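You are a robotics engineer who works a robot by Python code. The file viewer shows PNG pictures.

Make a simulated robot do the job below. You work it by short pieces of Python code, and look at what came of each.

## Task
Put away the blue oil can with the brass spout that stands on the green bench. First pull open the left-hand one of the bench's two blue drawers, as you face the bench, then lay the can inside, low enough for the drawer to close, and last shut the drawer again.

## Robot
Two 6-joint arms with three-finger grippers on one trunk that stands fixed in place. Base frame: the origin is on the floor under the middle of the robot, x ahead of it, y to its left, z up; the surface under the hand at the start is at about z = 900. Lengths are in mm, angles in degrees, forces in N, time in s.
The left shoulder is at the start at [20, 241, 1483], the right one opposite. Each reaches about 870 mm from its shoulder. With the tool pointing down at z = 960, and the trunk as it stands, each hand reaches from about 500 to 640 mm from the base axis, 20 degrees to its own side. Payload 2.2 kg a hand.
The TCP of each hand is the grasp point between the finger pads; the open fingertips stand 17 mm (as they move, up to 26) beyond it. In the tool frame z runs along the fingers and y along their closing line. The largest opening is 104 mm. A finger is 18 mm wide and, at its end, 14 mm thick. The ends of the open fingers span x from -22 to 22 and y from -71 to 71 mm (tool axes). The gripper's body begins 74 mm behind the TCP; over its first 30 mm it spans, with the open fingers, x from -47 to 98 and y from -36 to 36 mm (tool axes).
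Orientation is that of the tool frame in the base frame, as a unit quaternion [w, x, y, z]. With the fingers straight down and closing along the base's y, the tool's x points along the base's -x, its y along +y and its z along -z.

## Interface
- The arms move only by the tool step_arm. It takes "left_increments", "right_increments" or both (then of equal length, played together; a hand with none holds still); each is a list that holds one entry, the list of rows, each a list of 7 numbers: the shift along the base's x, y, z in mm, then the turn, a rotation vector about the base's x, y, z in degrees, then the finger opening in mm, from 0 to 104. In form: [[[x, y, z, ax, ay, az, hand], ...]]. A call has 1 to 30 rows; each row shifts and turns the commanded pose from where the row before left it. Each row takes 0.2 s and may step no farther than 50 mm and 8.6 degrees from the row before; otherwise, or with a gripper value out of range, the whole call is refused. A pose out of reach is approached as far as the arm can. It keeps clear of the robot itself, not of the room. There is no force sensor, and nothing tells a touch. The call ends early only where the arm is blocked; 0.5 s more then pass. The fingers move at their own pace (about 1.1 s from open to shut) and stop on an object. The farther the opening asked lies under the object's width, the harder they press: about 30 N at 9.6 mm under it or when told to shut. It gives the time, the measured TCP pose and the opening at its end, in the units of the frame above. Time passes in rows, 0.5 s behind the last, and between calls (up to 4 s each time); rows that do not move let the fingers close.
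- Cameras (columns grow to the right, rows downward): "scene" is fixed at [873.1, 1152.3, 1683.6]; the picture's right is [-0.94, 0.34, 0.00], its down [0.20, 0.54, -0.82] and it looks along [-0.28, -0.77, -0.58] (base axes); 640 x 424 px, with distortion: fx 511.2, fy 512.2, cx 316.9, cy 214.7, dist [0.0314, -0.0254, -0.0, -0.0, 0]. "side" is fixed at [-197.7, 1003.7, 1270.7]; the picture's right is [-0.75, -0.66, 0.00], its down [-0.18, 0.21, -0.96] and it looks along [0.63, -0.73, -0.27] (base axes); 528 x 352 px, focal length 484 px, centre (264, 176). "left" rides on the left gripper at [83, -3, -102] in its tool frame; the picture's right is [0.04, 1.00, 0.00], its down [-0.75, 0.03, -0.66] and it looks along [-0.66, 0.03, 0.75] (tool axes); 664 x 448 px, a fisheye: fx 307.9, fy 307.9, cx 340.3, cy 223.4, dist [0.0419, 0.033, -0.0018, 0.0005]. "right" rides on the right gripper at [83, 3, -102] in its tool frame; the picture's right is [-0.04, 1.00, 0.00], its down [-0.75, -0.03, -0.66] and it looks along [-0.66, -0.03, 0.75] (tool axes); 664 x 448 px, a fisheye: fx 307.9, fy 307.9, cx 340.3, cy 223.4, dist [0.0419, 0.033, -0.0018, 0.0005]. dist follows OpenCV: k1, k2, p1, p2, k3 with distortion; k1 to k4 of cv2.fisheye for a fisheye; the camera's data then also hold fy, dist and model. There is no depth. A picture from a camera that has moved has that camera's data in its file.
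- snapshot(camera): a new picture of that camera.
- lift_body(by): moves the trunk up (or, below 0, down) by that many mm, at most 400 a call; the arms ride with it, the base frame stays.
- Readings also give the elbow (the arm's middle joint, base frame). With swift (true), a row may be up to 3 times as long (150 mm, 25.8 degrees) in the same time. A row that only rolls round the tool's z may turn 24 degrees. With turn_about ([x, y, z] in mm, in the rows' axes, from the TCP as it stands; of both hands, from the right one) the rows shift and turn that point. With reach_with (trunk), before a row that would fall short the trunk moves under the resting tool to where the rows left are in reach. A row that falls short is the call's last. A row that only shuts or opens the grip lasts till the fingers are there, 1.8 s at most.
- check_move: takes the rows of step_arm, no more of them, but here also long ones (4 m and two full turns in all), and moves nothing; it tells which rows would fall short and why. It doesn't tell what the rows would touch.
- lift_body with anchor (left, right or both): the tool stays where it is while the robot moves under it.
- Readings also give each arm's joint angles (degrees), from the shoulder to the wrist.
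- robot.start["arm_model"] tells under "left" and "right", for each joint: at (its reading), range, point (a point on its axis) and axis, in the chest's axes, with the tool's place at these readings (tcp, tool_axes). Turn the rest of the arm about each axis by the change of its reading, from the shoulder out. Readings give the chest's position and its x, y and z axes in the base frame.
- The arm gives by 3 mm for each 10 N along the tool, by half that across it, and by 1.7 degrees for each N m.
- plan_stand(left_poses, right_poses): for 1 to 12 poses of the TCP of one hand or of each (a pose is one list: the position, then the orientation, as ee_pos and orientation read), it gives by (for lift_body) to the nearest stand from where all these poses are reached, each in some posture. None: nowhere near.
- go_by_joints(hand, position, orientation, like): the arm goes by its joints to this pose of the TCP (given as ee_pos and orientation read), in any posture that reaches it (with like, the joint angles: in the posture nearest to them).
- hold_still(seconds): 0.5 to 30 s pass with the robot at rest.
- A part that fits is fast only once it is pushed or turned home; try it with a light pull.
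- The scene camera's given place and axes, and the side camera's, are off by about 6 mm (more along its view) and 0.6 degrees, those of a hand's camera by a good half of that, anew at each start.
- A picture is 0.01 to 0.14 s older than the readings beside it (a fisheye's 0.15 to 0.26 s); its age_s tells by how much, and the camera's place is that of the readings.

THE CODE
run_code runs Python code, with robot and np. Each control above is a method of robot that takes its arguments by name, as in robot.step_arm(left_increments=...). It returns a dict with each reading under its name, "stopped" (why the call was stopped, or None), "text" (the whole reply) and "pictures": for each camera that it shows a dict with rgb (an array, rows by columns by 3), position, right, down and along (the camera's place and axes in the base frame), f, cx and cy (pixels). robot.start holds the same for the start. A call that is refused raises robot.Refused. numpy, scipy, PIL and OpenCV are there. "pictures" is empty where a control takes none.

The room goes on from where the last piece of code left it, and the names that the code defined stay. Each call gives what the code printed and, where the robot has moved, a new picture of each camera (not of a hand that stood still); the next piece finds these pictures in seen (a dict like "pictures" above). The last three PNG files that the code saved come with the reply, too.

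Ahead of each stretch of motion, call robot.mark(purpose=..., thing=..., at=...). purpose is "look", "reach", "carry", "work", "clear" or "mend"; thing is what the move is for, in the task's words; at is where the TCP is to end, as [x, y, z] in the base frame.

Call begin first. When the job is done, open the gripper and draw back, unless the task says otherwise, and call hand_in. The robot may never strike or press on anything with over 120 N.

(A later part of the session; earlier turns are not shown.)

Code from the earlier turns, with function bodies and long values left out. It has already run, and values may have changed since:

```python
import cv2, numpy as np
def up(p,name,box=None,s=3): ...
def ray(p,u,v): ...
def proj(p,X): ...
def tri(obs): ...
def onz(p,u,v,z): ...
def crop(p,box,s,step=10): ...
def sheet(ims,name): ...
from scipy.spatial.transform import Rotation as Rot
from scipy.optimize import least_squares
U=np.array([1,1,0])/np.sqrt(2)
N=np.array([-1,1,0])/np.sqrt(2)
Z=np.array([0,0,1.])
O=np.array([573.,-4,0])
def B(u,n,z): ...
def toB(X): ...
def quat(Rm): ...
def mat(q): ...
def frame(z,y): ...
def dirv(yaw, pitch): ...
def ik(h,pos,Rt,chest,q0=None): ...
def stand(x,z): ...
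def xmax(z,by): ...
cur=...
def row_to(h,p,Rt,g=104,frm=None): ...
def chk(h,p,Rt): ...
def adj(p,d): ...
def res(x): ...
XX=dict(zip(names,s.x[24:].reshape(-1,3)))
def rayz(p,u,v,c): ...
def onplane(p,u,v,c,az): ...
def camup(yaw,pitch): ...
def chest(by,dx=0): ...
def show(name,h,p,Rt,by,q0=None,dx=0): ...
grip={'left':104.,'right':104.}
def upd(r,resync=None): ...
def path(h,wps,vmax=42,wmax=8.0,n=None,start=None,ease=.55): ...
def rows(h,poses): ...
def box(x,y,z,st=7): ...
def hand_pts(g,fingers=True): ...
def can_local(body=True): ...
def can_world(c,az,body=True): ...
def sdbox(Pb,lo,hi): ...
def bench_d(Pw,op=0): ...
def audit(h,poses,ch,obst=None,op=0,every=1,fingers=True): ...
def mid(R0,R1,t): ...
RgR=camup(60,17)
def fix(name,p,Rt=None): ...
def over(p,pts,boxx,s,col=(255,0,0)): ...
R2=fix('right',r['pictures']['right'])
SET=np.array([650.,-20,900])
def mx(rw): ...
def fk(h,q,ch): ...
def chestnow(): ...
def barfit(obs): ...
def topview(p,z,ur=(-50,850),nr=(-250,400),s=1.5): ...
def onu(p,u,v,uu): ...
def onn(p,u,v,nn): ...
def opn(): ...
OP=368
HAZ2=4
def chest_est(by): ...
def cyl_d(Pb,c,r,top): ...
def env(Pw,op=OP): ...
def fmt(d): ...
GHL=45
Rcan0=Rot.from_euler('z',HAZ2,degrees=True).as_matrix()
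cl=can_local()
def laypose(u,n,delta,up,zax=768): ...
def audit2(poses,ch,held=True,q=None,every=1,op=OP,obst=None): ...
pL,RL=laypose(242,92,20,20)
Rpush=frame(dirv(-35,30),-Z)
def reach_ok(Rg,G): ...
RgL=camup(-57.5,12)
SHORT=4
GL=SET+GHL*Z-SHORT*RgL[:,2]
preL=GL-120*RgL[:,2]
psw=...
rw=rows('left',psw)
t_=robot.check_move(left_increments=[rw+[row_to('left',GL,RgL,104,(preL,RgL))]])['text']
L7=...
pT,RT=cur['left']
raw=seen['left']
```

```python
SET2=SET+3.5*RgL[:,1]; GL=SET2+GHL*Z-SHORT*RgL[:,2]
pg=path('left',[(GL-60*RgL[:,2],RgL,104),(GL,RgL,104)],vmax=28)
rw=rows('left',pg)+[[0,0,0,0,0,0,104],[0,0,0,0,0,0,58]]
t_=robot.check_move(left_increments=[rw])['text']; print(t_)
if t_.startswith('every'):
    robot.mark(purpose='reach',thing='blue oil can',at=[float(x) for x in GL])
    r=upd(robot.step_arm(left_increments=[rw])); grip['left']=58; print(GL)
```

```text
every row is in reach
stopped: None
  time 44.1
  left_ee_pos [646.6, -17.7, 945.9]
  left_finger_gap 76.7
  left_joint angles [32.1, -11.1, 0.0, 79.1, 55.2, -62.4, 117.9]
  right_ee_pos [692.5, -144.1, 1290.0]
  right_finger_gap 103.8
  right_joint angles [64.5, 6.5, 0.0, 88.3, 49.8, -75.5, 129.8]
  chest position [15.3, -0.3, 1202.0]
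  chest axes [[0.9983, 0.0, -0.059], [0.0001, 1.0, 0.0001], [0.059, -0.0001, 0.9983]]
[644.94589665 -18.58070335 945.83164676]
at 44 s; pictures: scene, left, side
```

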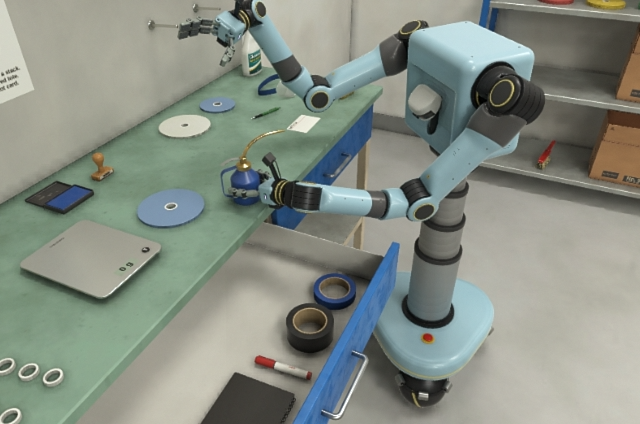

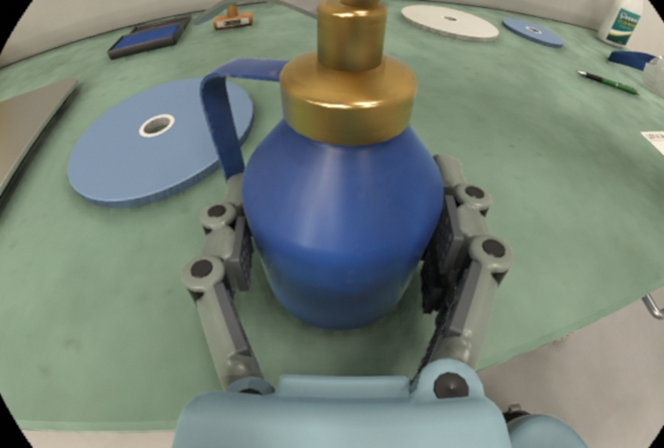

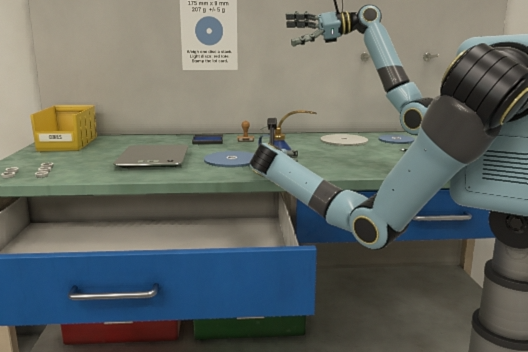

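```python
raw8=robot.snapshot(camera='left')['pictures']['left']; L8=fix('left',raw8); P8=raw8['rgb'].copy()
Sc8=fix('scene',seen['scene']); Sd8=fix('side',seen['side'])
cl=can_local(); rr_=np.hypot(cl[:,0],cl[:,1]); cl[:,:2]*=np.where((rr_>37)&(rr_<38.5),39/38,1)[:,None]
cw=cl@Rcan0.T+SET2
sheet([over(L8,cw,(170,0,520,350),2.4),over(Sc8,cw[::2],(210,120,300,210),6)],'a.png')
pT,RT=cur['left']; Rct=RT.T@Rcan0; pct=RT.T@(SET2-pT); print(pct+Rct@[0,0,GHL])
pL,RL=laypose(242,92,20,16,zax=767)
print(toB(pL),'tool z',RL[:,2].round(2),'tool y',RL[:,1].round(2))
wp=[(pT+[-6,10,30],mid(RT,RL,.04),58),(B(130,55,1000),mid(RT,RL,.45),58),(B(225,118,945),mid(RT,RL,.92),58),(B(242,116,870),RL,58),(pL+22*Z+4*N,RL,58)]
pc=path('left',wp,vmax=34,wmax=7)
audit2(pc+[(pL,RL,58)],chestnow())
rw=rows('left',pc); print(robot.check_move(left_increments=[rw])['text'],mx(rw))
```

```text
[-0.09564328  1.86280952  3.87409349]
[241.5  90.7 771.1] tool z [ 0.28  0.1  -0.96] tool y [-0.89  0.41 -0.22]
 0 [ 43. -58. 957.] q[ 33. -11.  81.  54. -64. 120.] e0 arm 60 | hand top 28 wall 96 floor 190 things 201 | can top 10 wall 88 floor 182 things 268
 1 [ 46. -48. 977.] q[ 34. -10.  84.  50. -70. 123.] e0 arm 64 | hand top 48 wall 122 floor 215 things 221 | can top 28 wall 106 floor 200 things 271
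 2 [ 56. -33. 985.] q[ 37.  -8.  86.  48. -76. 123.] e0 arm 61 | hand top 52 wall 131 floor 225 things 233 | can top 32 wall 110 floor 204 things 264
 3 [ 70. -14. 991.] q[ 39.  -6.  87.  46. -83. 122.] e0 arm 58 | hand top 54 wall 132 floor 226 things 238 | can top 34 wall 113 floor 206 things 254
 4 [ 86.   6. 995.] q[ 41.  -3.  88.  45. -89. 120.] e0 arm 54 | hand top 56 wall 134 floor 228 things 245 | can top 36 wall 118 floor 208 things 244
 5 [103.  26. 998.] q[ 43.  -1.  88.  43. -94. 118.] e0 arm 53 | hand top 65 wall 137 floor 229 things 247 | can top 37 wall 127 floor 209 things 233
 6 [ 120.   44. 1000.] q[  46.    1.   87.   41. -100.  114.] e0 arm 57 | hand top 77 wall 143 floor 229 things 234 | can top 41 wall 138 floor 209 things 222
 7 [ 134.   59. 1000.] q[  48.    2.   86.   38. -104.  110.] e0 arm 64 | hand top 90 wall 150 floor 228 things 223 | can top 50 wall 150 floor 209 things 213
 8 [149.  72. 998.] q[  49.    2.   85.   34. -107.  105.] e0 arm 71 | hand top 94 wall 159 floor 226 things 213 | can top 60 wall 162 floor 207 things 205
 9 [165.  85. 993.] q[  51.    3.   83.   29. -110.   99.] e0 arm 77 | hand top 94 wall 164 floor 222 things 204 | can top 70 wall 172 floor 203 things 192
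10 [181.  96. 985.] q[  52.    3.   82.   24. -111.   92.] e0 arm 82 | hand top 91 wall 165 floor 216 things 189 | can top 70 wall 175 floor 198 things 174
11 [197. 105. 976.] q[  52.    3.   80.   18. -112.   86.] e0 arm 84 | hand top 85 wall 168 floor 209 things 172 | can top 65 wall 177 floor 191 things 158
12 [210. 113. 964.] q[  52.    2.   78.   11. -111.   79.] e0 arm 85 | hand top 76 wall 171 floor 200 things 157 | can top 59 wall 178 floor 182 things 143
13 [221. 117. 951.] q[  52.    1.   76.    4. -109.   73.] e0 arm 83 | hand top 66 wall 175 floor 189 things 143 | can top 46 wall 161 floor 173 things 131
14 [231. 119. 927.] q[  51.   -0.   74.   -2. -106.   68.] e0 arm 79 | hand top 52 wall 173 floor 165 things 121 | can top 26 wall 133 floor 153 things 110
15 [238. 118. 894.] q[  49.   -1.   71.   -5. -100.   66.] e0 arm 72 | hand top 43 wall 154 floor 132 things 90 | can top 23 wall 103 floor 122 things 82
16 [243. 115. 862.] q[ 48.  -2.  66.  -7. -95.  66.] e0 arm 69 | hand top 38 wall 125 floor 99 things 60 | can top 30 wall 77 floor 91 things 56
17 [244. 107. 829.] q[ 48.  -2.  61.  -7. -89.  67.] e0 arm 68 | hand top 33 wall 103 floor 67 things 34 | can top 52 wall 54 floor 58 things 38
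18 [243.  99. 804.] q[ 48.  -2.  55.  -8. -84.  68.] e0 arm 69 | hand top 28 wall 88 floor 41 things 31 | can top 66 wall 42 floor 33 things 34
19 [242.  95. 793.] q[ 49.  -3.  53.  -8. -82.  68.] e0 arm 71 | hand top 30 wall 82 floor 31 things 29 | can top 70 wall 40 floor 22 things 36
20 [242.  91. 771.] q[ 49.  -3.  47.  -9. -77.  69.] e0 arm 71 | hand top 33 wall 76 floor 9 things 31 | can top 85 wall 40 floor 0 things 39
every row is in reach (np.float64(33.4), np.float64(6.9))
at 44 s; pictures: scene, side, a.png
```

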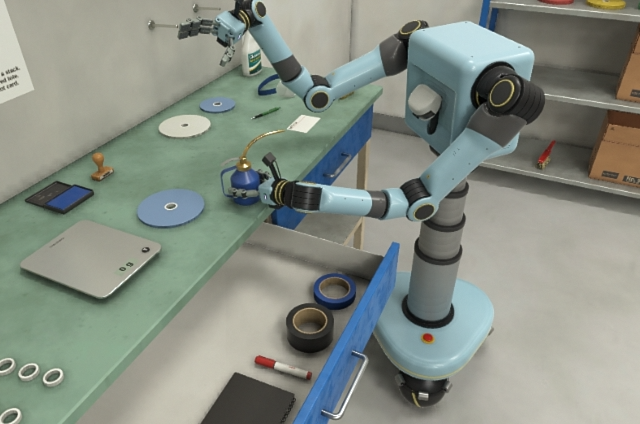

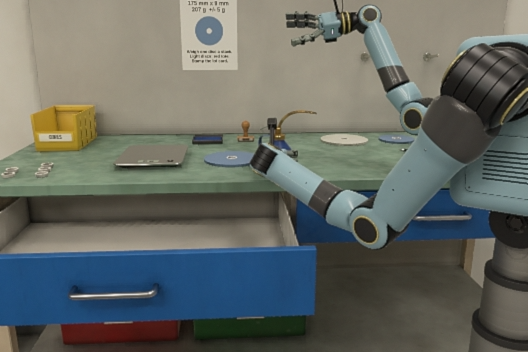

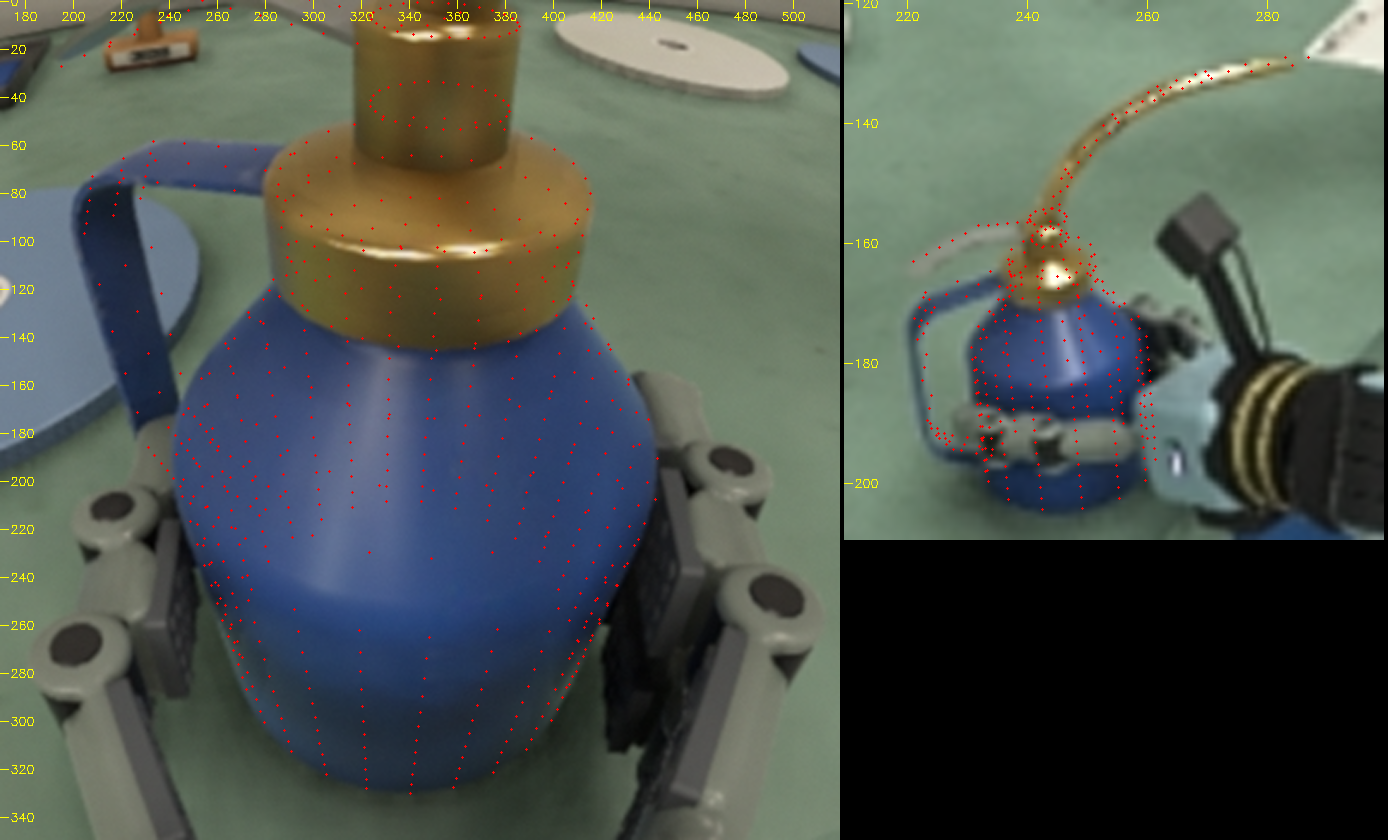

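```python
wp=[(pT+[-6,10,28],mid(RT,RL,.04),58),(B(130,58,988),mid(RT,RL,.45),58),(B(215,116,950),mid(RT,RL,.88),58),(B(240,120,905),RL,58)]
pc=path('left',wp,vmax=32,wmax=7)
audit2(pc,chestnow(),every=2)
rw=rows('left',pc); t_=robot.check_move(left_increments=[rw])['text']; print(t_,mx(rw))
if t_.startswith('every'):
    robot.mark(purpose='carry',thing='blue oil can',at=[float(x) for x in pL])
    r=upd(robot.step_arm(left_increments=[rw]))
    L9=fix('left',robot.snapshot(camera='left')['pictures']['left']); Sc9=fix('scene',r['pictures']['scene']); Sd9=fix('side',r['pictures']['side'])
    p_,R_=cur['left']; cw=(cl@Rct.T+pct)@R_.T+p_
    sheet([over(L9,cw,(170,0,520,350),2.0),over(Sc9,cw[::2],(200,190,340,310),5)],'a.png')
```

```text
0 [ 43. -58. 957.] q[ 33. -11.  80.  54. -64. 120.] e0 arm 60 | hand top 28 wall 96 floor 189 things 201 | can top 10 wall 88 floor 182 things 267
 2 [ 57. -31. 980.] q[ 36.  -8.  86.  48. -76. 122.] e0 arm 60 | hand top 46 wall 126 floor 219 things 228 | can top 26 wall 104 floor 198 things 259
 4 [ 89.  11. 986.] q[ 40.  -3.  88.  45. -89. 119.] e0 arm 51 | hand top 48 wall 124 floor 218 things 235 | can top 26 wall 110 floor 198 things 233
 6 [123.  51. 988.] q[  45.    2.   87.   41. -100.  112.] e0 arm 54 | hand top 73 wall 134 floor 217 things 220 | can top 34 wall 131 floor 197 things 208
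 8 [152.  78. 985.] q[  48.    3.   85.   32. -107.  102.] e0 arm 67 | hand top 84 wall 151 floor 214 things 199 | can top 57 wall 157 floor 195 things 192
10 [181.  98. 974.] q[  51.    2.   82.   21. -111.   90.] e0 arm 77 | hand top 82 wall 156 floor 205 things 178 | can top 60 wall 165 floor 187 things 163
12 [209. 113. 955.] q[  52.    1.   78.    7. -110.   76.] e0 arm 81 | hand top 68 wall 166 floor 192 things 148 | can top 49 wall 167 floor 174 things 135
14 [235. 120. 915.] q[  50.   -1.   73.   -5. -104.   66.] e0 arm 76 | hand top 49 wall 168 floor 153 things 110 | can top 25 wall 119 floor 143 things 100
15 [240. 120. 905.] q[  50.   -1.   71.   -7. -102.   65.] e0 arm 75 | hand top 48 wall 160 floor 142 things 100 | can top 26 wall 110 floor 134 things 92
every row is in reach (np.float64(27.8), np.float64(7.1))
stopped: None
  time 47.7
  left_ee_pos [655.1, 251.9, 904.4]
  left_finger_gap 76.7
  left_joint angles [49.1, -1.1, 0.0, 72.6, -6.3, -102.0, 64.7]
  right_ee_pos [692.7, -143.7, 1290.0]
  right_finger_gap 103.8
  right_joint angles [64.5, 6.5, 0.0, 88.3, 49.8, -75.5, 129.8]
  chest position [15.6, 0.0, 1202.1]
  chest axes [[0.9982, 0.0, -0.0592], [0.0, 1.0, -0.0001], [0.0592, 0.0001, 0.9982]]
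Traceback (most recent call last):
  File "code43", line 9, in <module>
    L9=fix('left',robot.snapshot(camera='left')['pictures']['left']); Sc9=fix('scene',r['pictures']['scene']); Sd9=fix('side',r['pictures']['side'])
                                                                                      ~~~~~~~~~~~~~^^^^^^^^^
KeyError: 'scene'
at 48 s; pictures: scene, left, side
```

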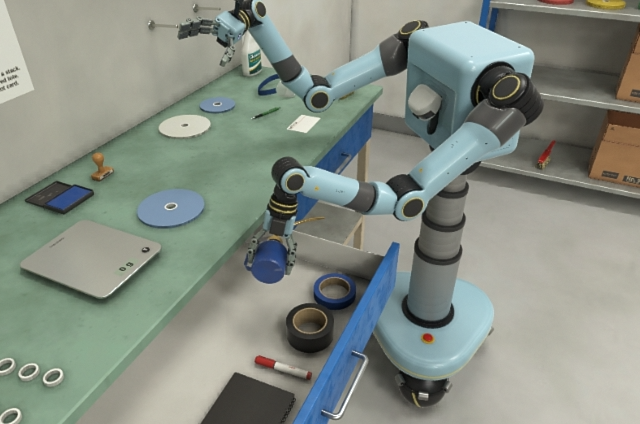

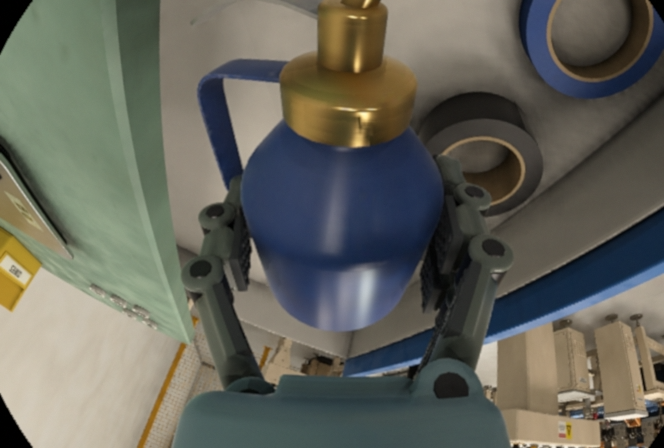

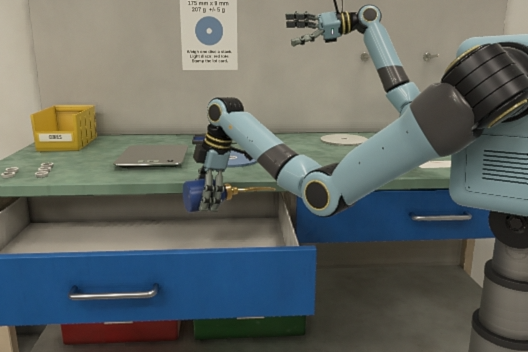

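```python
Sc9=fix('scene',seen['scene']); Sd9=fix('side',seen['side'])
p_,R_=cur['left']; cw=(cl@Rct.T+pct)@R_.T+p_
t=np.linspace(0,6.283,40)
marks=np.vstack([[B(u_,13,900) for u_ in range(100,500,10)],[B(u_,13,869) for u_ in range(100,500,10)],
 [B(276+56*np.cos(a),240+56*np.sin(a),z) for a in t for z in(728,778)],[B(126+55*np.cos(a),238+55*np.sin(a),z) for a in t for z in(728,752)],[B(u_,OP-19,728) for u_ in range(40,500,10)]])
sheet([over(L9,marks,(60,0,664,330),2.4)],'a.png')
sheet([over(Sc9,np.vstack([cw[::2],marks]),(220,195,370,360),5),over(Sd9,cw[::2],(170,160,300,230),5.5)],'b.png')
```

```text
at 48 s; pictures: a.png, b.png
```

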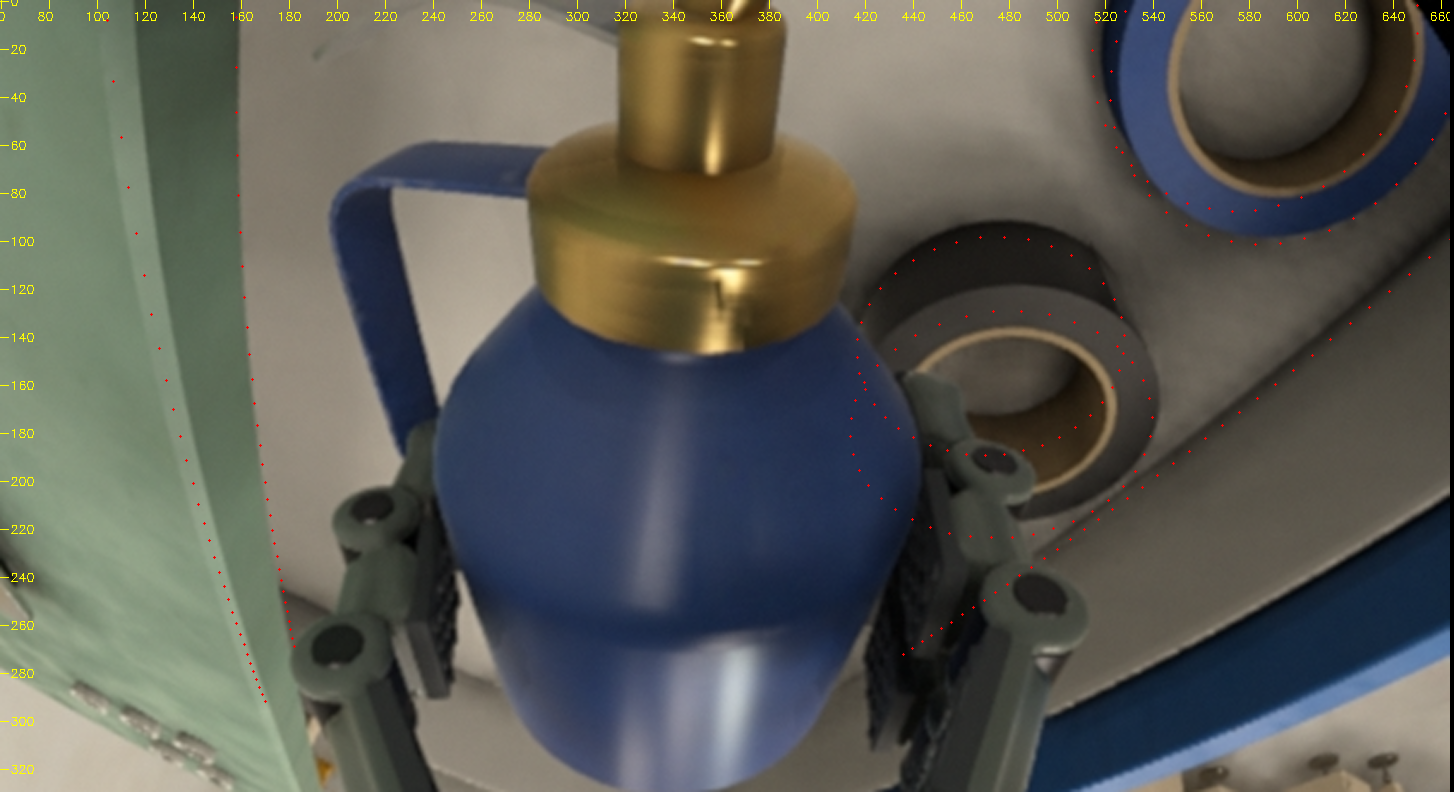

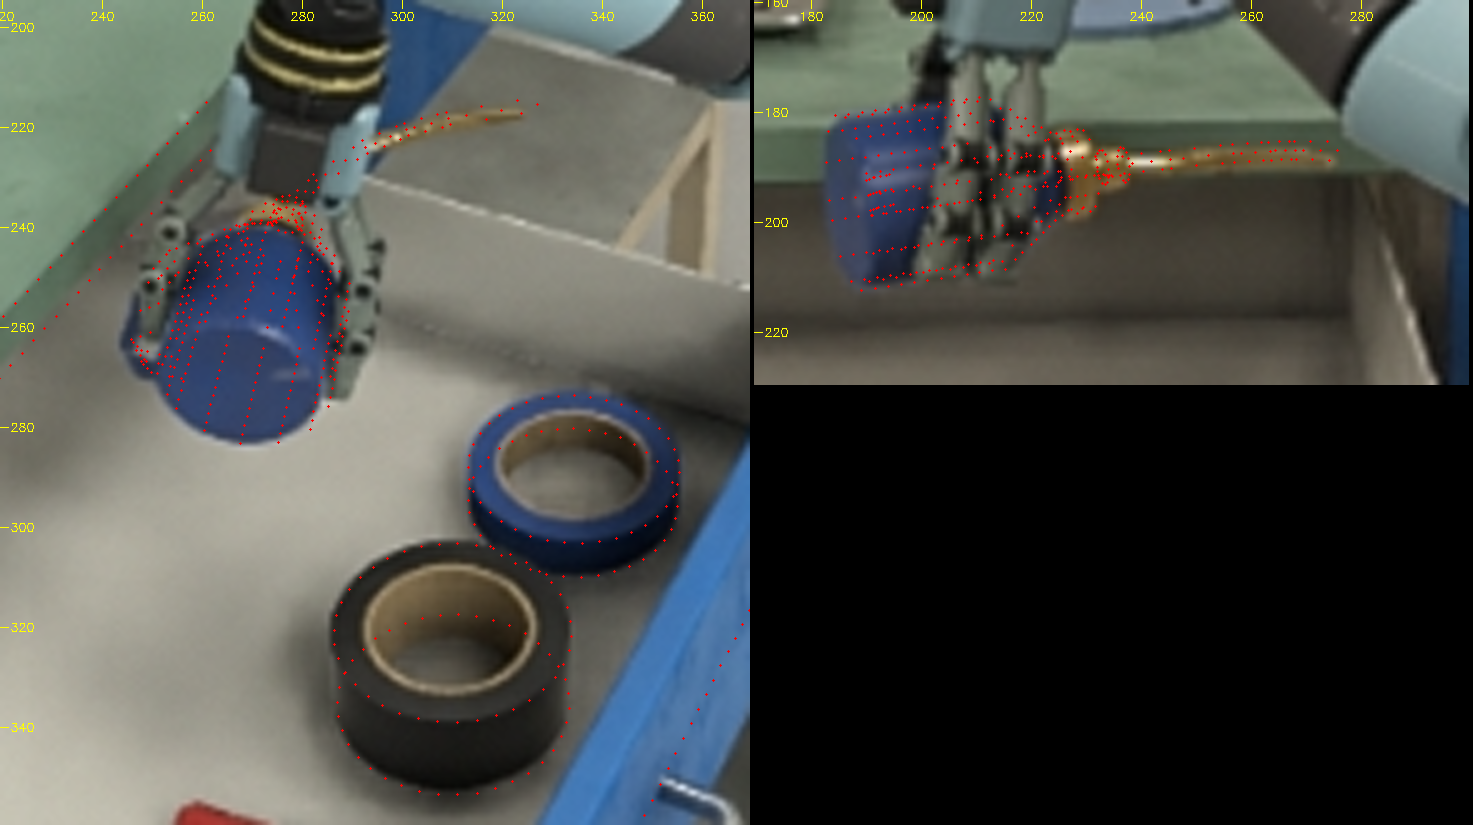

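```python
pl_=dict(L9); pl_['cx']+=3.5; pl_['cy']-=1.5
def px(x,y,box,s): return (x/s+box[0]-.5,y/s+box[1]-.5)
bl=(60,0);bs=(220,195)
blk_top_L=[px(x,y,bl,2.4) for x,y in[(1015,284),(1100,305),(1159,400),(1130,470),(1060,514),(930,305),(885,338)]]
blk_bot_L=[px(x,y,bl,2.4) for x,y in[(1000,220),(940,231),(890,265),(1060,230)]]
blk_top_S=[px(x,y,bs,5) for x,y in[(455,540),(331,630),(570,630),(450,721),(365,570),(540,570)]]
blk_bot_S=[px(x,y,bs,5) for x,y in[(450,789),(390,776),(510,776)]]
def rr(x):
    u_,n_,r_,zb,zt=x; out=[]
    for p,pts,z in((pl_,blk_top_L,zt),(pl_,blk_bot_L,zb),(Sc9,blk_top_S,zt),(Sc9,blk_bot_S,zb)):
        for uv in pts:
            o,d=ray(p,*uv); X=o+d*(z-o[2])/d[2]-O; out.append(np.hypot(X@U-u_,X@N-n_)-r_)
    return out
s=least_squares(rr,[276,240,56,728,778]); print(s.x.round(1),s.fun.round(1))
# front wall foot in the hand picture
for z in(724,728,732): print(z,toB(onz(pl_,*px(1400,275,bl,2.4),z)),toB(onz(pl_,*px(1140,475,bl,2.4),z)))
```

```text
[272.4 236.6  56.9 727.7 774.3] [ 0.6 -0.  -1.1 -0.3  0.9  0.4  0.3 -0.4  0.4  0.6 -0.5  0.5 -0.6  0.2
 -0.2 -1.1  0.4  0.1 -0.2  0.1]
724 [146.2 348.3 724. ] [291.5 344.  724. ]
728 [146.1 344.6 728. ] [289.2 340.3 728. ]
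732 [146.  340.9 732. ] [286.9 336.7 732. ]
at 48 s; pictures: none, as the robot has not moved
```

```python
pL,RL=laypose(242,90,20,16,zax=765.5)
pd=path('left',[(B(241,113,850),RL,58),(pL+25*Z+4*N,RL,58),(pL+6*Z,RL,58)],vmax=28)+[(pL+2*Z,RL,58),(pL,RL,58)]
audit2(pd,chestnow())
rw=rows('left',pd); t_=robot.check_move(left_increments=[rw])['text']; print(t_,mx(rw))
if t_.startswith('every'):
    robot.mark(purpose='carry',thing='blue oil can',at=[float(x) for x in pL])
    r=upd(robot.step_arm(left_increments=[rw])); print(pL,np.degrees(Rot.from_matrix(cur['left'][1]@RL.T).as_rotvec()))
    Sc10=fix('scene',robot.snapshot(camera='scene')['pictures']['scene'])
    sheet([crop(Sc10,(220,220,370,360),6,20)],'a.png')
```

```text
0 [239. 122. 896.] q[  49.   -1.   71.   -6. -101.   65.] e0 arm 71 | hand top 46 wall 152 floor 133 things 91 | can top 28 wall 102 floor 124 things 82
 1 [240. 119. 876.] q[ 48.  -1.  69.  -7. -98.  65.] e0 arm 68 | hand top 41 wall 135 floor 113 things 72 | can top 26 wall 86 floor 105 things 66
 2 [241. 113. 851.] q[ 48.  -2.  65.  -7. -93.  66.] e0 arm 67 | hand top 36 wall 116 floor 89 things 50 | can top 38 wall 68 floor 80 things 48
 3 [242. 105. 827.] q[ 48.  -2.  61.  -8. -89.  67.] e0 arm 68 | hand top 31 wall 99 floor 65 things 35 | can top 53 wall 51 floor 56 things 38
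 4 [242.  96. 804.] q[ 49.  -3.  55.  -8. -84.  68.] e0 arm 71 | hand top 25 wall 87 floor 41 things 34 | can top 64 wall 41 floor 33 things 37
 5 [242.  90. 784.] q[ 49.  -3.  50.  -9. -80.  69.] e0 arm 73 | hand top 31 wall 80 floor 22 things 32 | can top 74 wall 40 floor 13 things 40
 6 [242.  89. 776.] q[ 50.  -3.  48.  -9. -78.  69.] e0 arm 73 | hand top 31 wall 77 floor 13 things 33 | can top 80 wall 40 floor 5 things 41
 7 [242.  89. 772.] q[ 50.  -3.  47.  -9. -77.  69.] e0 arm 70 | hand top 31 wall 76 floor 9 things 33 | can top 83 wall 40 floor 1 things 41
 8 [242.  89. 770.] q[ 50.  -3.  46.  -9. -77.  69.] e0 arm 69 | hand top 31 wall 76 floor 7 things 33 | can top 85 wall 40 floor -1 things 41
every row is in reach (np.float64(25.3), np.float64(0.2))
stopped: None
  time 49.8
  left_ee_pos [680.8, 228.5, 769.5]
  left_finger_gap 76.7
  left_joint angles [49.8, -3.3, 0.0, 46.5, -8.8, -76.9, 69.1]
  right_ee_pos [692.8, -143.8, 1289.9]
  right_finger_gap 103.8
  right_joint angles [64.5, 6.5, 0.0, 88.3, 49.8, -75.5, 129.8]
  chest position [15.5, -0.1, 1202.1]
  chest axes [[0.9982, 0.0, -0.0591], [0.0, 1.0, -0.0001], [0.0591, 0.0001, 0.9982]]
[681.01409184 229.51746771 769.58170016] [ 0.01968005 -0.04455366 -0.12189511]
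at 50 s; pictures: scene, left, side, a.png
```

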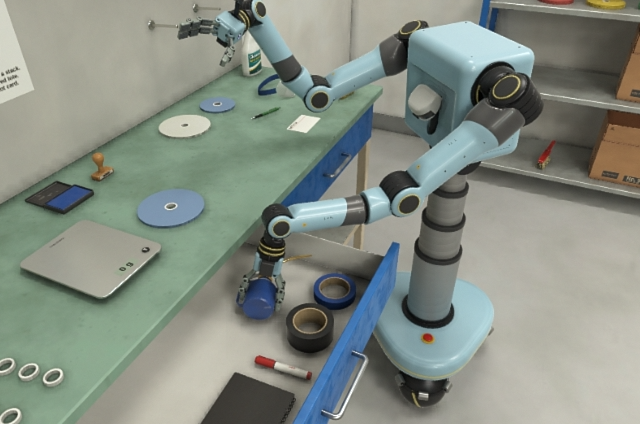

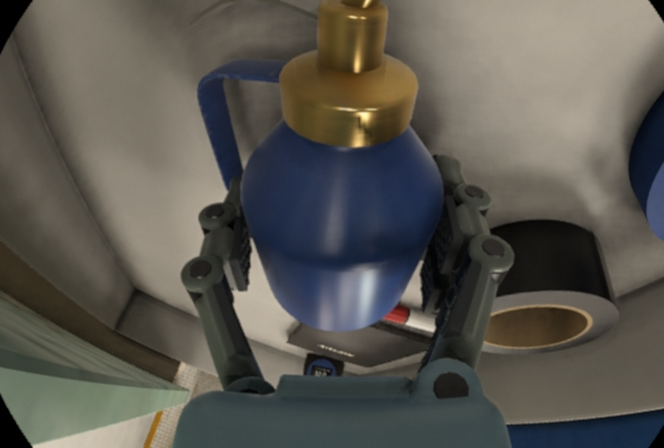

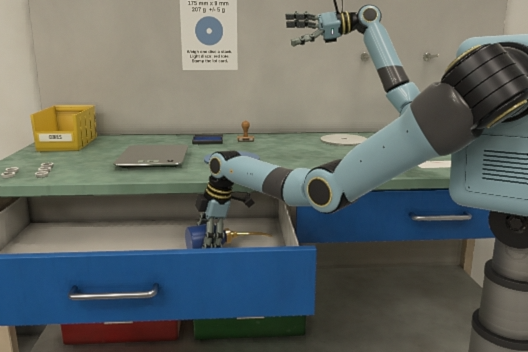

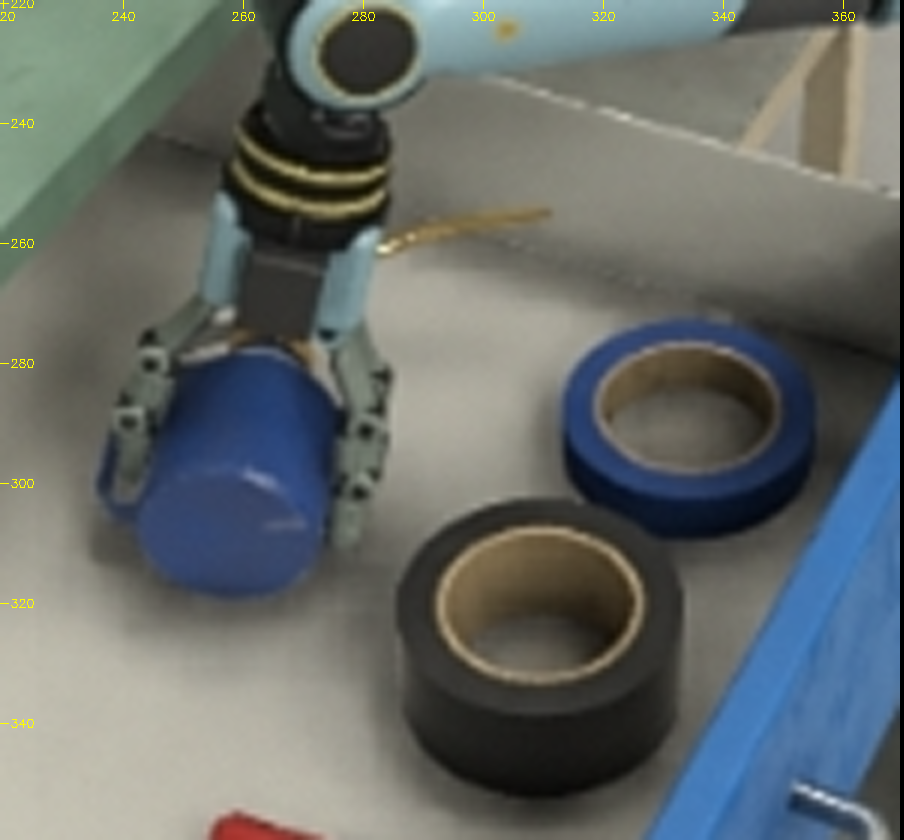

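```python
Rpush=frame(dirv(-42,36),-Z); UP_=215; ZP=820
pT,RT=cur['left']; p0_=pT-1.5*Z
ppre=B(UP_,OP+52,ZP)
wp=[(p0_-55*RL[:,2]+4*N,RL,94),(B(218,150,895),mid(RL,Rpush,.08),80),(B(212,290,932),mid(RL,Rpush,.55),25),(B(213,OP+45,905),mid(RL,Rpush,.92),0),(ppre,Rpush,0)]
pw=path('left',wp,start=(p0_,RL,94),vmax=38,wmax=7.5)
cw=(cl@Rct.T+pct)@RL.T+p0_
audit2(pw,chestnow(),False,obst=cw)
rw=[[0,0,-1.5,0,0,0,58],[0,0,0,0,0,0,94],[0,0,0,0,0,0,94]]
f=(p0_,RT)
for p,Rm,g in pw: rw.append(row_to('left',p,Rm,g,f)); f=(p,Rm)
print(robot.check_move(left_increments=[rw+[list(map(float,np.r_[-(OP+28)*N,0,0,0,0]))]])['text'],mx(rw),len(rw))
audit2([(B(UP_,n_,ZP),Rpush,0) for n_ in(300,200,100,28)],chestnow(),False,q=[-5,50,0,100,90,-40,30],op=0);
```

```text
0 [237.  90. 781.] q[ 49.  -4.  50.  -9. -80.  69.] e0 arm 71 | hand top 31 wall 74 floor 18 things 30 | to can 6 arm 135
 1 [229.  96. 810.] q[ 47.  -4.  59.  -9. -86.  68.] e0 arm 66 | hand top 18 wall 79 floor 47 things 35 | to can 16 arm 153
 2 [221. 109. 845.] q[ 45.  -4.  69.  -8. -94.  66.] e0 arm 61 | hand top 27 wall 99 floor 82 things 48 | to can 38 arm 173
 3 [219. 130. 877.] q[  43.   -2.   78.   -5. -100.   64.] e0 arm 53 | hand top 51 wall 126 floor 113 things 72 | to can 66 arm 194
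 4 [217. 160. 900.] q[  40.    3.   88.    2. -105.   64.] e0 arm 45 | hand top 89 wall 126 floor 135 things 90 | to can 93 arm 215
 5 [215. 196. 915.] q[  35.   10.   98.   15. -106.   65.] e0 arm 56 | hand top 131 wall 104 floor 148 things 100 | to can 121 arm 247
 6 [213. 233. 925.] q[  30.   20.  105.   30. -103.   69.] e0 arm 97 | hand top 175 wall 84 floor 158 things 110 | to can 149 arm 290
 7 [212. 271. 931.] q[ 23.  33. 110.  46. -94.  74.] e0 arm 149 | hand top 218 wall 67 floor 166 things 118 | to can 178 arm 337
 8 [212. 309. 931.] q[ 13.  49. 113.  61. -78.  75.] e0 arm 190 | hand top 260 wall 48 floor 168 things 123 | to can 206 arm 369
 9 [212. 348. 927.] q[ -1.  68. 114.  77. -54.  74.] e0 arm 200 | hand top 300 wall 34 floor 166 things 132 | to can 232 arm 397
10 [212. 385. 920.] q[-20.  90. 110. 106. -26.  56.] e16 arm 201 | hand top 339 wall 30 floor 161 things 143 | to can 260 arm 416
11 [213. 414. 902.] q[-28.  90. 102. 143. -25.  14.] e28 arm 197 | hand top 369 wall 35 floor 150 things 148 | to can 277 arm 432
12 [215. 419. 864.] q[-34.  90. 101. 163. -22.  -8.] e8 arm 195 | hand top 373 wall 20 floor 115 things 128 | to can 268 arm 434
13 [215. 420. 834.] q[-25.  74.  98. 132. -30.  11.] e0 arm 189 | hand top 377 wall 22 floor 87 things 114 | to can 261 arm 430
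14 [215. 420. 820.] q[-21.  69.  96. 125. -34.  13.] e0 arm 184 | hand top 378 wall 22 floor 75 things 109 | to can 258 arm 426
left hand would fall short: row 14, 15, 16, 17 (row 14: the arm can't take that pose from this posture; short by 20.0 mm and 2.0 degrees; another posture of the arm reaches the last pose; with reach_with the robot looks for a place from which the rows are in reach) (np.float64(38.5), np.float64(6.6)) 18
 0 [215. 300. 820.] q[  4.  42.  94.  81. -54.  39.] e0 arm 404 | hand top 260 wall 249 floor 284 things 347
 1 [215. 200. 820.] q[ 18.  25.  87.  63. -63.  41.] e0 arm 304 | hand top 163 wall 163 floor 192 things 249
 2 [215. 100. 820.] q[ 30.  12.  74.  51. -63.  39.] e0 arm 205 | hand top 75 wall 70 floor 108 things 153
 3 [215.  28. 820.] q[ 39.   5.  60.  45. -59.  36.] e0 arm 135 | hand top 22 wall -2 floor 66 things 88
at 50 s; pictures: scene, side
```

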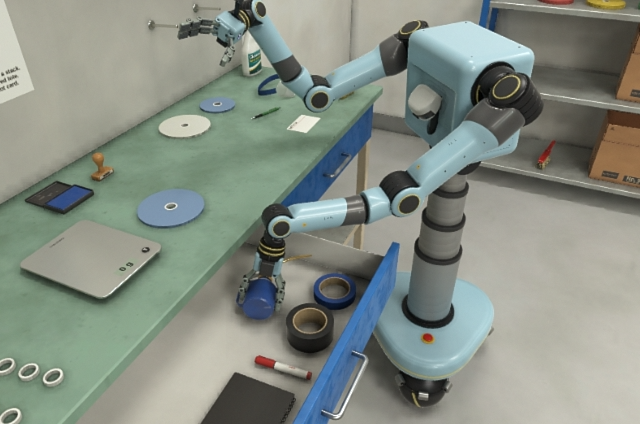

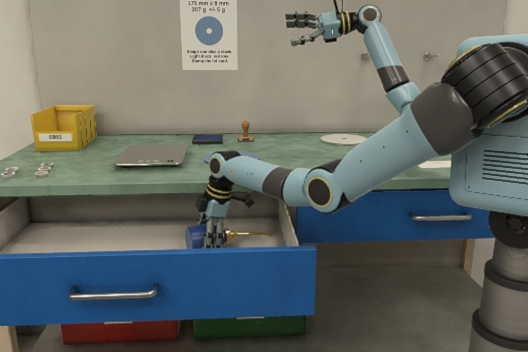

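```python
Rpush=frame(dirv(-30,38),-Z); UP_=280; ZP=824
ppre=B(UP_,OP+48,ZP)
wp=[(p0_-50*RL[:,2]+8*N,RL,94),(B(232,155,880),mid(RL,Rpush,.1),82),(B(262,290,912),mid(RL,Rpush,.55),25),(B(277,OP+36,897),mid(RL,Rpush,.92),0),(ppre,Rpush,0)]
pw=path('left',wp,start=(p0_,RL,94),vmax=34,wmax=7.5)
q=audit2(pw,chestnow(),False,obst=cw)
rw=[[0,0,-1.5,0,0,0,58],[0,0,0,0,0,0,94],[0,0,0,0,0,0,94]]
f=(p0_,RT)
for p,Rm,g in pw: rw.append(row_to('left',p,Rm,g,f)); f=(p,Rm)
print(robot.check_move(left_increments=[rw+[list(map(float,np.r_[-(OP+26)*N,0,0,0,0]))]])['text'],mx(rw),len(rw))
audit2([(B(UP_,n_,ZP),Rpush,0) for n_ in(300,200,100,28)],chestnow(),False,q=q,op=0);
```

```text
0 [238.  91. 779.] q[ 49.  -3.  50.  -9. -80.  69.] e0 arm 70 | hand top 32 wall 75 floor 16 things 28 | to can 8 arm 133
 1 [231.  98. 803.] q[ 46.  -4.  58.  -9. -86.  68.] e0 arm 64 | hand top 22 wall 77 floor 40 things 32 | to can 10 arm 149
 2 [225. 111. 833.] q[ 44.  -3.  68.  -8. -92.  66.] e0 arm 59 | hand top 30 wall 91 floor 70 things 37 | to can 27 arm 166
 3 [227. 130. 860.] q[ 43.  -1.  76.  -5. -97.  65.] e0 arm 52 | hand top 49 wall 114 floor 95 things 53 | to can 49 arm 185
 4 [232. 155. 880.] q[  41.    3.   83.   -0. -101.   64.] e0 arm 46 | hand top 78 wall 124 floor 115 things 68 | to can 71 arm 205
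 5 [238. 185. 893.] q[  37.    9.   90.   10. -101.   65.] e0 arm 50 | hand top 116 wall 102 floor 125 things 75 | to can 93 arm 230
 6 [245. 216. 902.] q[  34.   16.   96.   20. -100.   68.] e0 arm 75 | hand top 153 wall 82 floor 134 things 83 | to can 114 arm 263
 7 [253. 248. 908.] q[ 29.  25. 100.  31. -96.  70.] e0 arm 109 | hand top 191 wall 63 floor 141 things 90 | to can 136 arm 299
 8 [260. 280. 912.] q[ 24.  34. 102.  43. -88.  73.] e0 arm 145 | hand top 227 wall 47 floor 146 things 95 | to can 161 arm 336
 9 [266. 313. 912.] q[ 17.  45. 104.  55. -77.  74.] e0 arm 171 | hand top 262 wall 30 floor 148 things 99 | to can 186 arm 364
10 [270. 345. 909.] q[  9.  56. 104.  66. -64.  73.] e0 arm 181 | hand top 297 wall 17 floor 148 things 107 | to can 212 arm 390
11 [274. 378. 905.] q[ -3.  69. 103.  81. -46.  69.] e0 arm 193 | hand top 332 wall 14 floor 146 things 119 | to can 240 arm 417
12 [278. 406. 894.] q[-19.  83. 100. 113. -25.  46.] e0 arm 203 | hand top 360 wall 21 floor 139 things 128 | to can 261 arm 441
13 [279. 414. 862.] q[-14.  72.  96. 108. -31.  41.] e0 arm 190 | hand top 368 wall 15 floor 110 things 113 | to can 256 arm 434
14 [280. 416. 836.] q[-12.  66.  92. 105. -35.  37.] e0 arm 179 | hand top 372 wall 17 floor 86 things 102 | to can 251 arm 426
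15 [280. 416. 824.] q[-10.  63.  90. 105. -36.  35.] e0 arm 175 | hand top 373 wall 17 floor 75 things 97 | to can 249 arm 422
every row is in reach (np.float64(33.1), np.float64(5.6)) 19
 0 [280. 300. 824.] q[ 10.  40.  88.  71. -52.  50.] e0 arm 395 | hand top 258 wall 232 floor 284 things 342
 1 [280. 200. 824.] q[ 23.  25.  80.  55. -59.  50.] e0 arm 296 | hand top 161 wall 136 floor 192 things 243
 2 [280. 100. 824.] q[ 36.  12.  66.  43. -57.  48.] e0 arm 197 | hand top 72 wall 48 floor 108 things 146
 3 [280.  28. 824.] q[ 46.   6.  49.  38. -51.  44.] e0 arm 128 | hand top 17 wall -3 floor 69 things 79
at 50 s; pictures: scene, side
```

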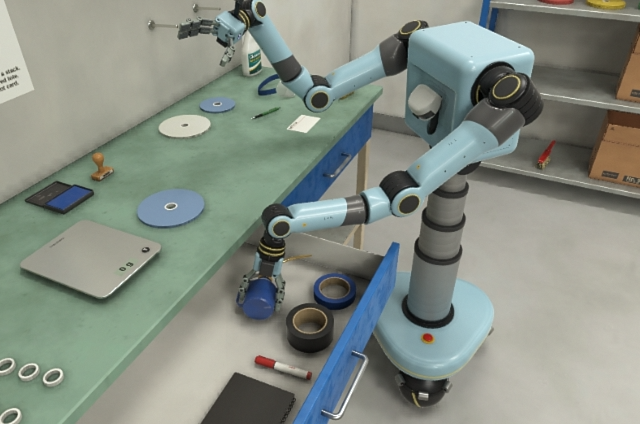

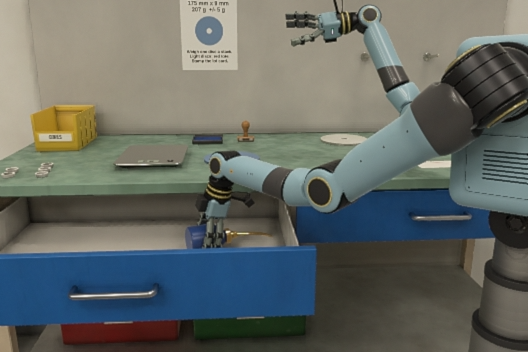

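```python
Rpush=frame(dirv(-31,43),-Z); UP_=280; ZP=815
ppre=B(UP_,OP+52,ZP)
wp=[(p0_-50*RL[:,2]+8*N,RL,94),(B(232,155,882),mid(RL,Rpush,.08),82),(B(268,295,920),mid(RL,Rpush,.42),25),(B(286,OP+36,908),mid(RL,Rpush,.68),0),(B(283,OP+56,865),mid(RL,Rpush,.9),0),(ppre,Rpush,0)]
pw=path('left',wp,start=(p0_,RL,94),vmax=32,wmax=7)
q=audit2(pw,chestnow(),False,obst=cw)
rw=[[0,0,-1.5,0,0,0,58],[0,0,0,0,0,0,94],[0,0,0,0,0,0,94]]
f=(p0_,RT)
for p,Rm,g in pw: rw.append(row_to('left',p,Rm,g,f)); f=(p,Rm)
print(robot.check_move(left_increments=[rw+[list(map(float,np.r_[-(OP+30)*N,0,0,0,0]))]])['text'],mx(rw),len(rw))
audit2([(B(UP_,n_,ZP),Rpush,0) for n_ in(300,200,100,28)],chestnow(),False,q=q,op=0);
```

```text
0 [238.  91. 778.] q[ 49.  -3.  50.  -9. -79.  69.] e0 arm 70 | hand top 32 wall 74 floor 15 things 28 | to can 8 arm 133
 1 [232.  98. 801.] q[ 47.  -4.  58.  -9. -85.  68.] e0 arm 65 | hand top 22 wall 76 floor 38 things 30 | to can 10 arm 148
 2 [225. 108. 829.] q[ 45.  -3.  66.  -8. -91.  67.] e0 arm 60 | hand top 28 wall 88 floor 66 things 36 | to can 23 arm 163
 3 [226. 125. 854.] q[ 43.  -2.  73.  -6. -96.  65.] e0 arm 54 | hand top 43 wall 109 floor 91 things 50 | to can 44 arm 181
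 4 [230. 146. 876.] q[  42.    1.   80.   -3. -100.   64.] e0 arm 49 | hand top 68 wall 130 floor 112 things 67 | to can 65 arm 199
 5 [235. 172. 891.] q[  40.    5.   86.    3. -103.   64.] e0 arm 46 | hand top 99 wall 112 floor 125 things 77 | to can 85 arm 218
 6 [242. 200. 902.] q[  38.   11.   91.   11. -104.   65.] e0 arm 57 | hand top 134 wall 94 floor 136 things 85 | to can 104 arm 242
 7 [251. 229. 911.] q[  35.   17.   95.   19. -104.   67.] e0 arm 81 | hand top 168 wall 78 floor 145 things 94 | to can 124 arm 270
 8 [259. 258. 917.] q[  32.   24.   98.   28. -102.   69.] e0 arm 110 | hand top 202 wall 64 floor 152 things 101 | to can 146 arm 303
 9 [266. 287. 920.] q[ 29.  32. 100.  38. -97.  71.] e0 arm 143 | hand top 236 wall 48 floor 156 things 105 | to can 169 arm 336
10 [273. 317. 920.] q[ 24.  40. 102.  48. -90.  73.] e0 arm 173 | hand top 269 wall 32 floor 156 things 109 | to can 193 arm 367
11 [279. 347. 918.] q[ 18.  50. 102.  57. -82.  73.] e0 arm 195 | hand top 301 wall 24 floor 156 things 116 | to can 217 arm 390
12 [284. 378. 914.] q[ 10.  60. 102.  67. -70.  73.] e0 arm 204 | hand top 333 wall 22 floor 154 things 127 | to can 243 arm 413
13 [286. 406. 907.] q[ -2.  72. 102.  81. -53.  69.] e0 arm 212 | hand top 363 wall 30 floor 151 things 138 | to can 266 arm 435
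14 [284. 421. 880.] q[-12.  77.  99.  95. -38.  58.] e0 arm 204 | hand top 377 wall 26 floor 129 things 131 | to can 269 arm 439
15 [283. 424. 850.] q[-11.  70.  94.  98. -39.  48.] e0 arm 189 | hand top 379 wall 26 floor 102 things 115 | to can 263 arm 432
16 [281. 422. 826.] q[ -9.  64.  91.  97. -41.  42.] e0 arm 176 | hand top 380 wall 20 floor 80 things 102 | to can 255 arm 422
17 [280. 420. 815.] q[ -8.  62.  90.  96. -42.  40.] e0 arm 171 | hand top 379 wall 19 floor 70 things 97 | to can 251 arm 417
every row is in reach (np.float64(30.7), np.float64(5.1)) 21
 0 [280. 300. 815.] q[ 13.  39.  87.  66. -58.  51.] e0 arm 384 | hand top 261 wall 232 floor 281 things 342
 1 [280. 200. 815.] q[ 26.  24.  79.  51. -64.  50.] e0 arm 286 | hand top 166 wall 135 floor 187 things 242
 2 [280. 100. 815.] q[ 38.  12.  63.  39. -61.  48.] e0 arm 188 | hand top 77 wall 44 floor 103 things 143
 3 [280.  28. 815.] q[ 49.   5.  45.  35. -54.  45.] e0 arm 119 | hand top 22 wall -3 floor 60 things 74
at 50 s; pictures: scene, side
```

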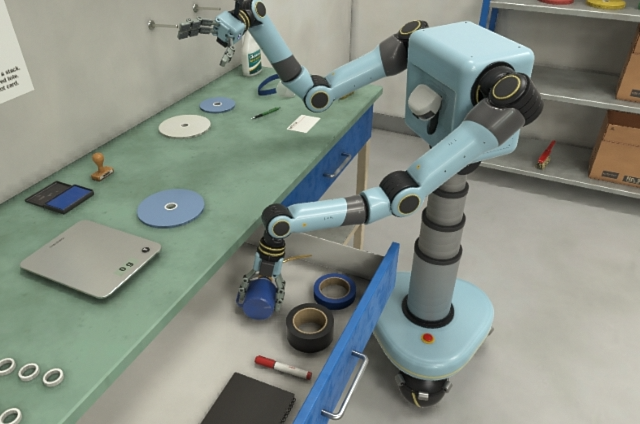

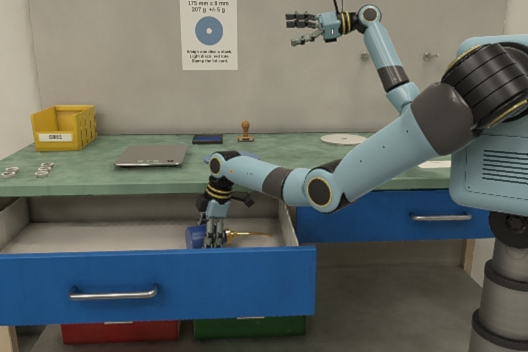

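```python
robot.mark(purpose='clear',thing='blue oil can',at=[float(x) for x in p0_])
r=upd(robot.step_arm(left_increments=[rw[:2]])); grip['left']=94
```

```text
stopped: None
  time 50.5
  left_ee_pos [681.8, 227.8, 768.5]
  left_finger_gap 93.9
  left_joint angles [49.7, -3.3, 0.0, 46.4, -8.8, -76.8, 69.1]
  right_ee_pos [692.4, -144.0, 1290.1]
  right_finger_gap 103.8
  right_joint angles [64.5, 6.5, 0.0, 88.3, 49.8, -75.5, 129.8]
  chest position [15.2, -0.2, 1202.1]
  chest axes [[0.9983, 0.0, -0.0588], [0.0, 1.0, 0.0], [0.0588, 0.0, 0.9983]]
at 51 s; pictures: scene, left, side
```

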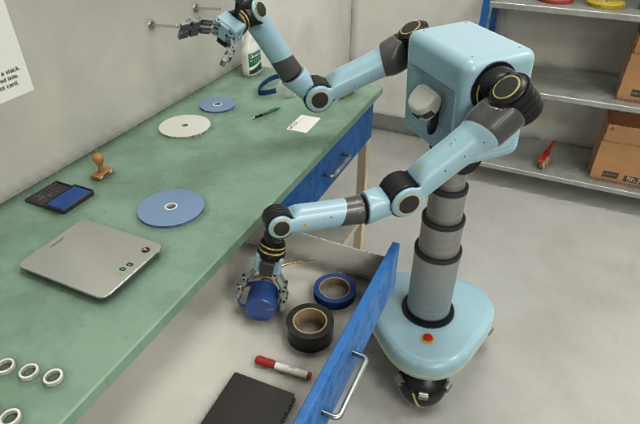

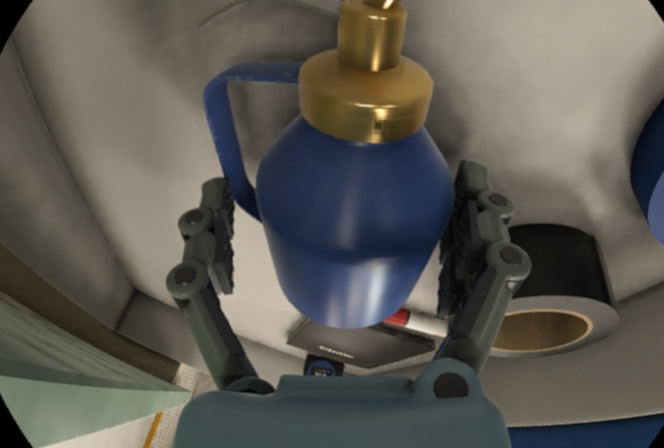

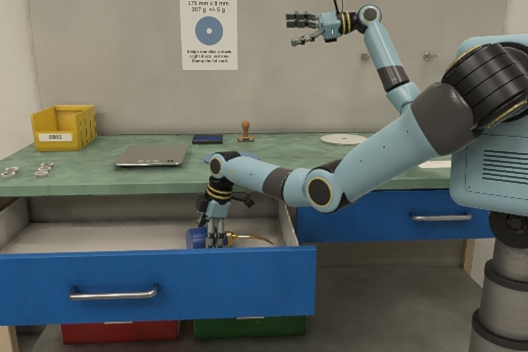

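```python
pw=path('left',wp,vmax=32,wmax=7)
rw=rows('left',pw); print(mx(rw))
robot.mark(purpose='clear',thing='blue oil can',at=[float(x) for x in ppre])
r=upd(robot.step_arm(left_increments=[rw])); grip['left']=0; print(toB(cur['left'][0]))
Sc11=fix('scene',robot.snapshot(camera='scene')['pictures']['scene']); Sd11=fix('side',robot.snapshot(camera='side')['pictures']['side'])
sheet([crop(Sc11,(210,215,370,360),5,20),crop(Sd11,(160,175,320,270),4.5,20)],'a.png')
```

```text
(np.float64(30.7), np.float64(5.1))
stopped: None
  time 54.8
  left_ee_pos [473.8, 491.9, 815.1]
  left_finger_gap 0.0
  left_joint angles [-8.5, 62.3, 0.0, 90.2, 96.9, -40.9, 40.6]
  right_ee_pos [692.1, -143.6, 1290.5]
  right_finger_gap 103.8
  right_joint angles [64.6, 6.5, 0.0, 88.3, 49.8, -75.5, 129.8]
  chest position [15.0, 0.0, 1202.1]
  chest axes [[0.9983, 0.0, -0.0586], [0.0, 1.0, -0.0002], [0.0586, 0.0002, 0.9983]]
[280.5 420.8 815.1]
at 55 s; pictures: scene, left, side, a.png
```

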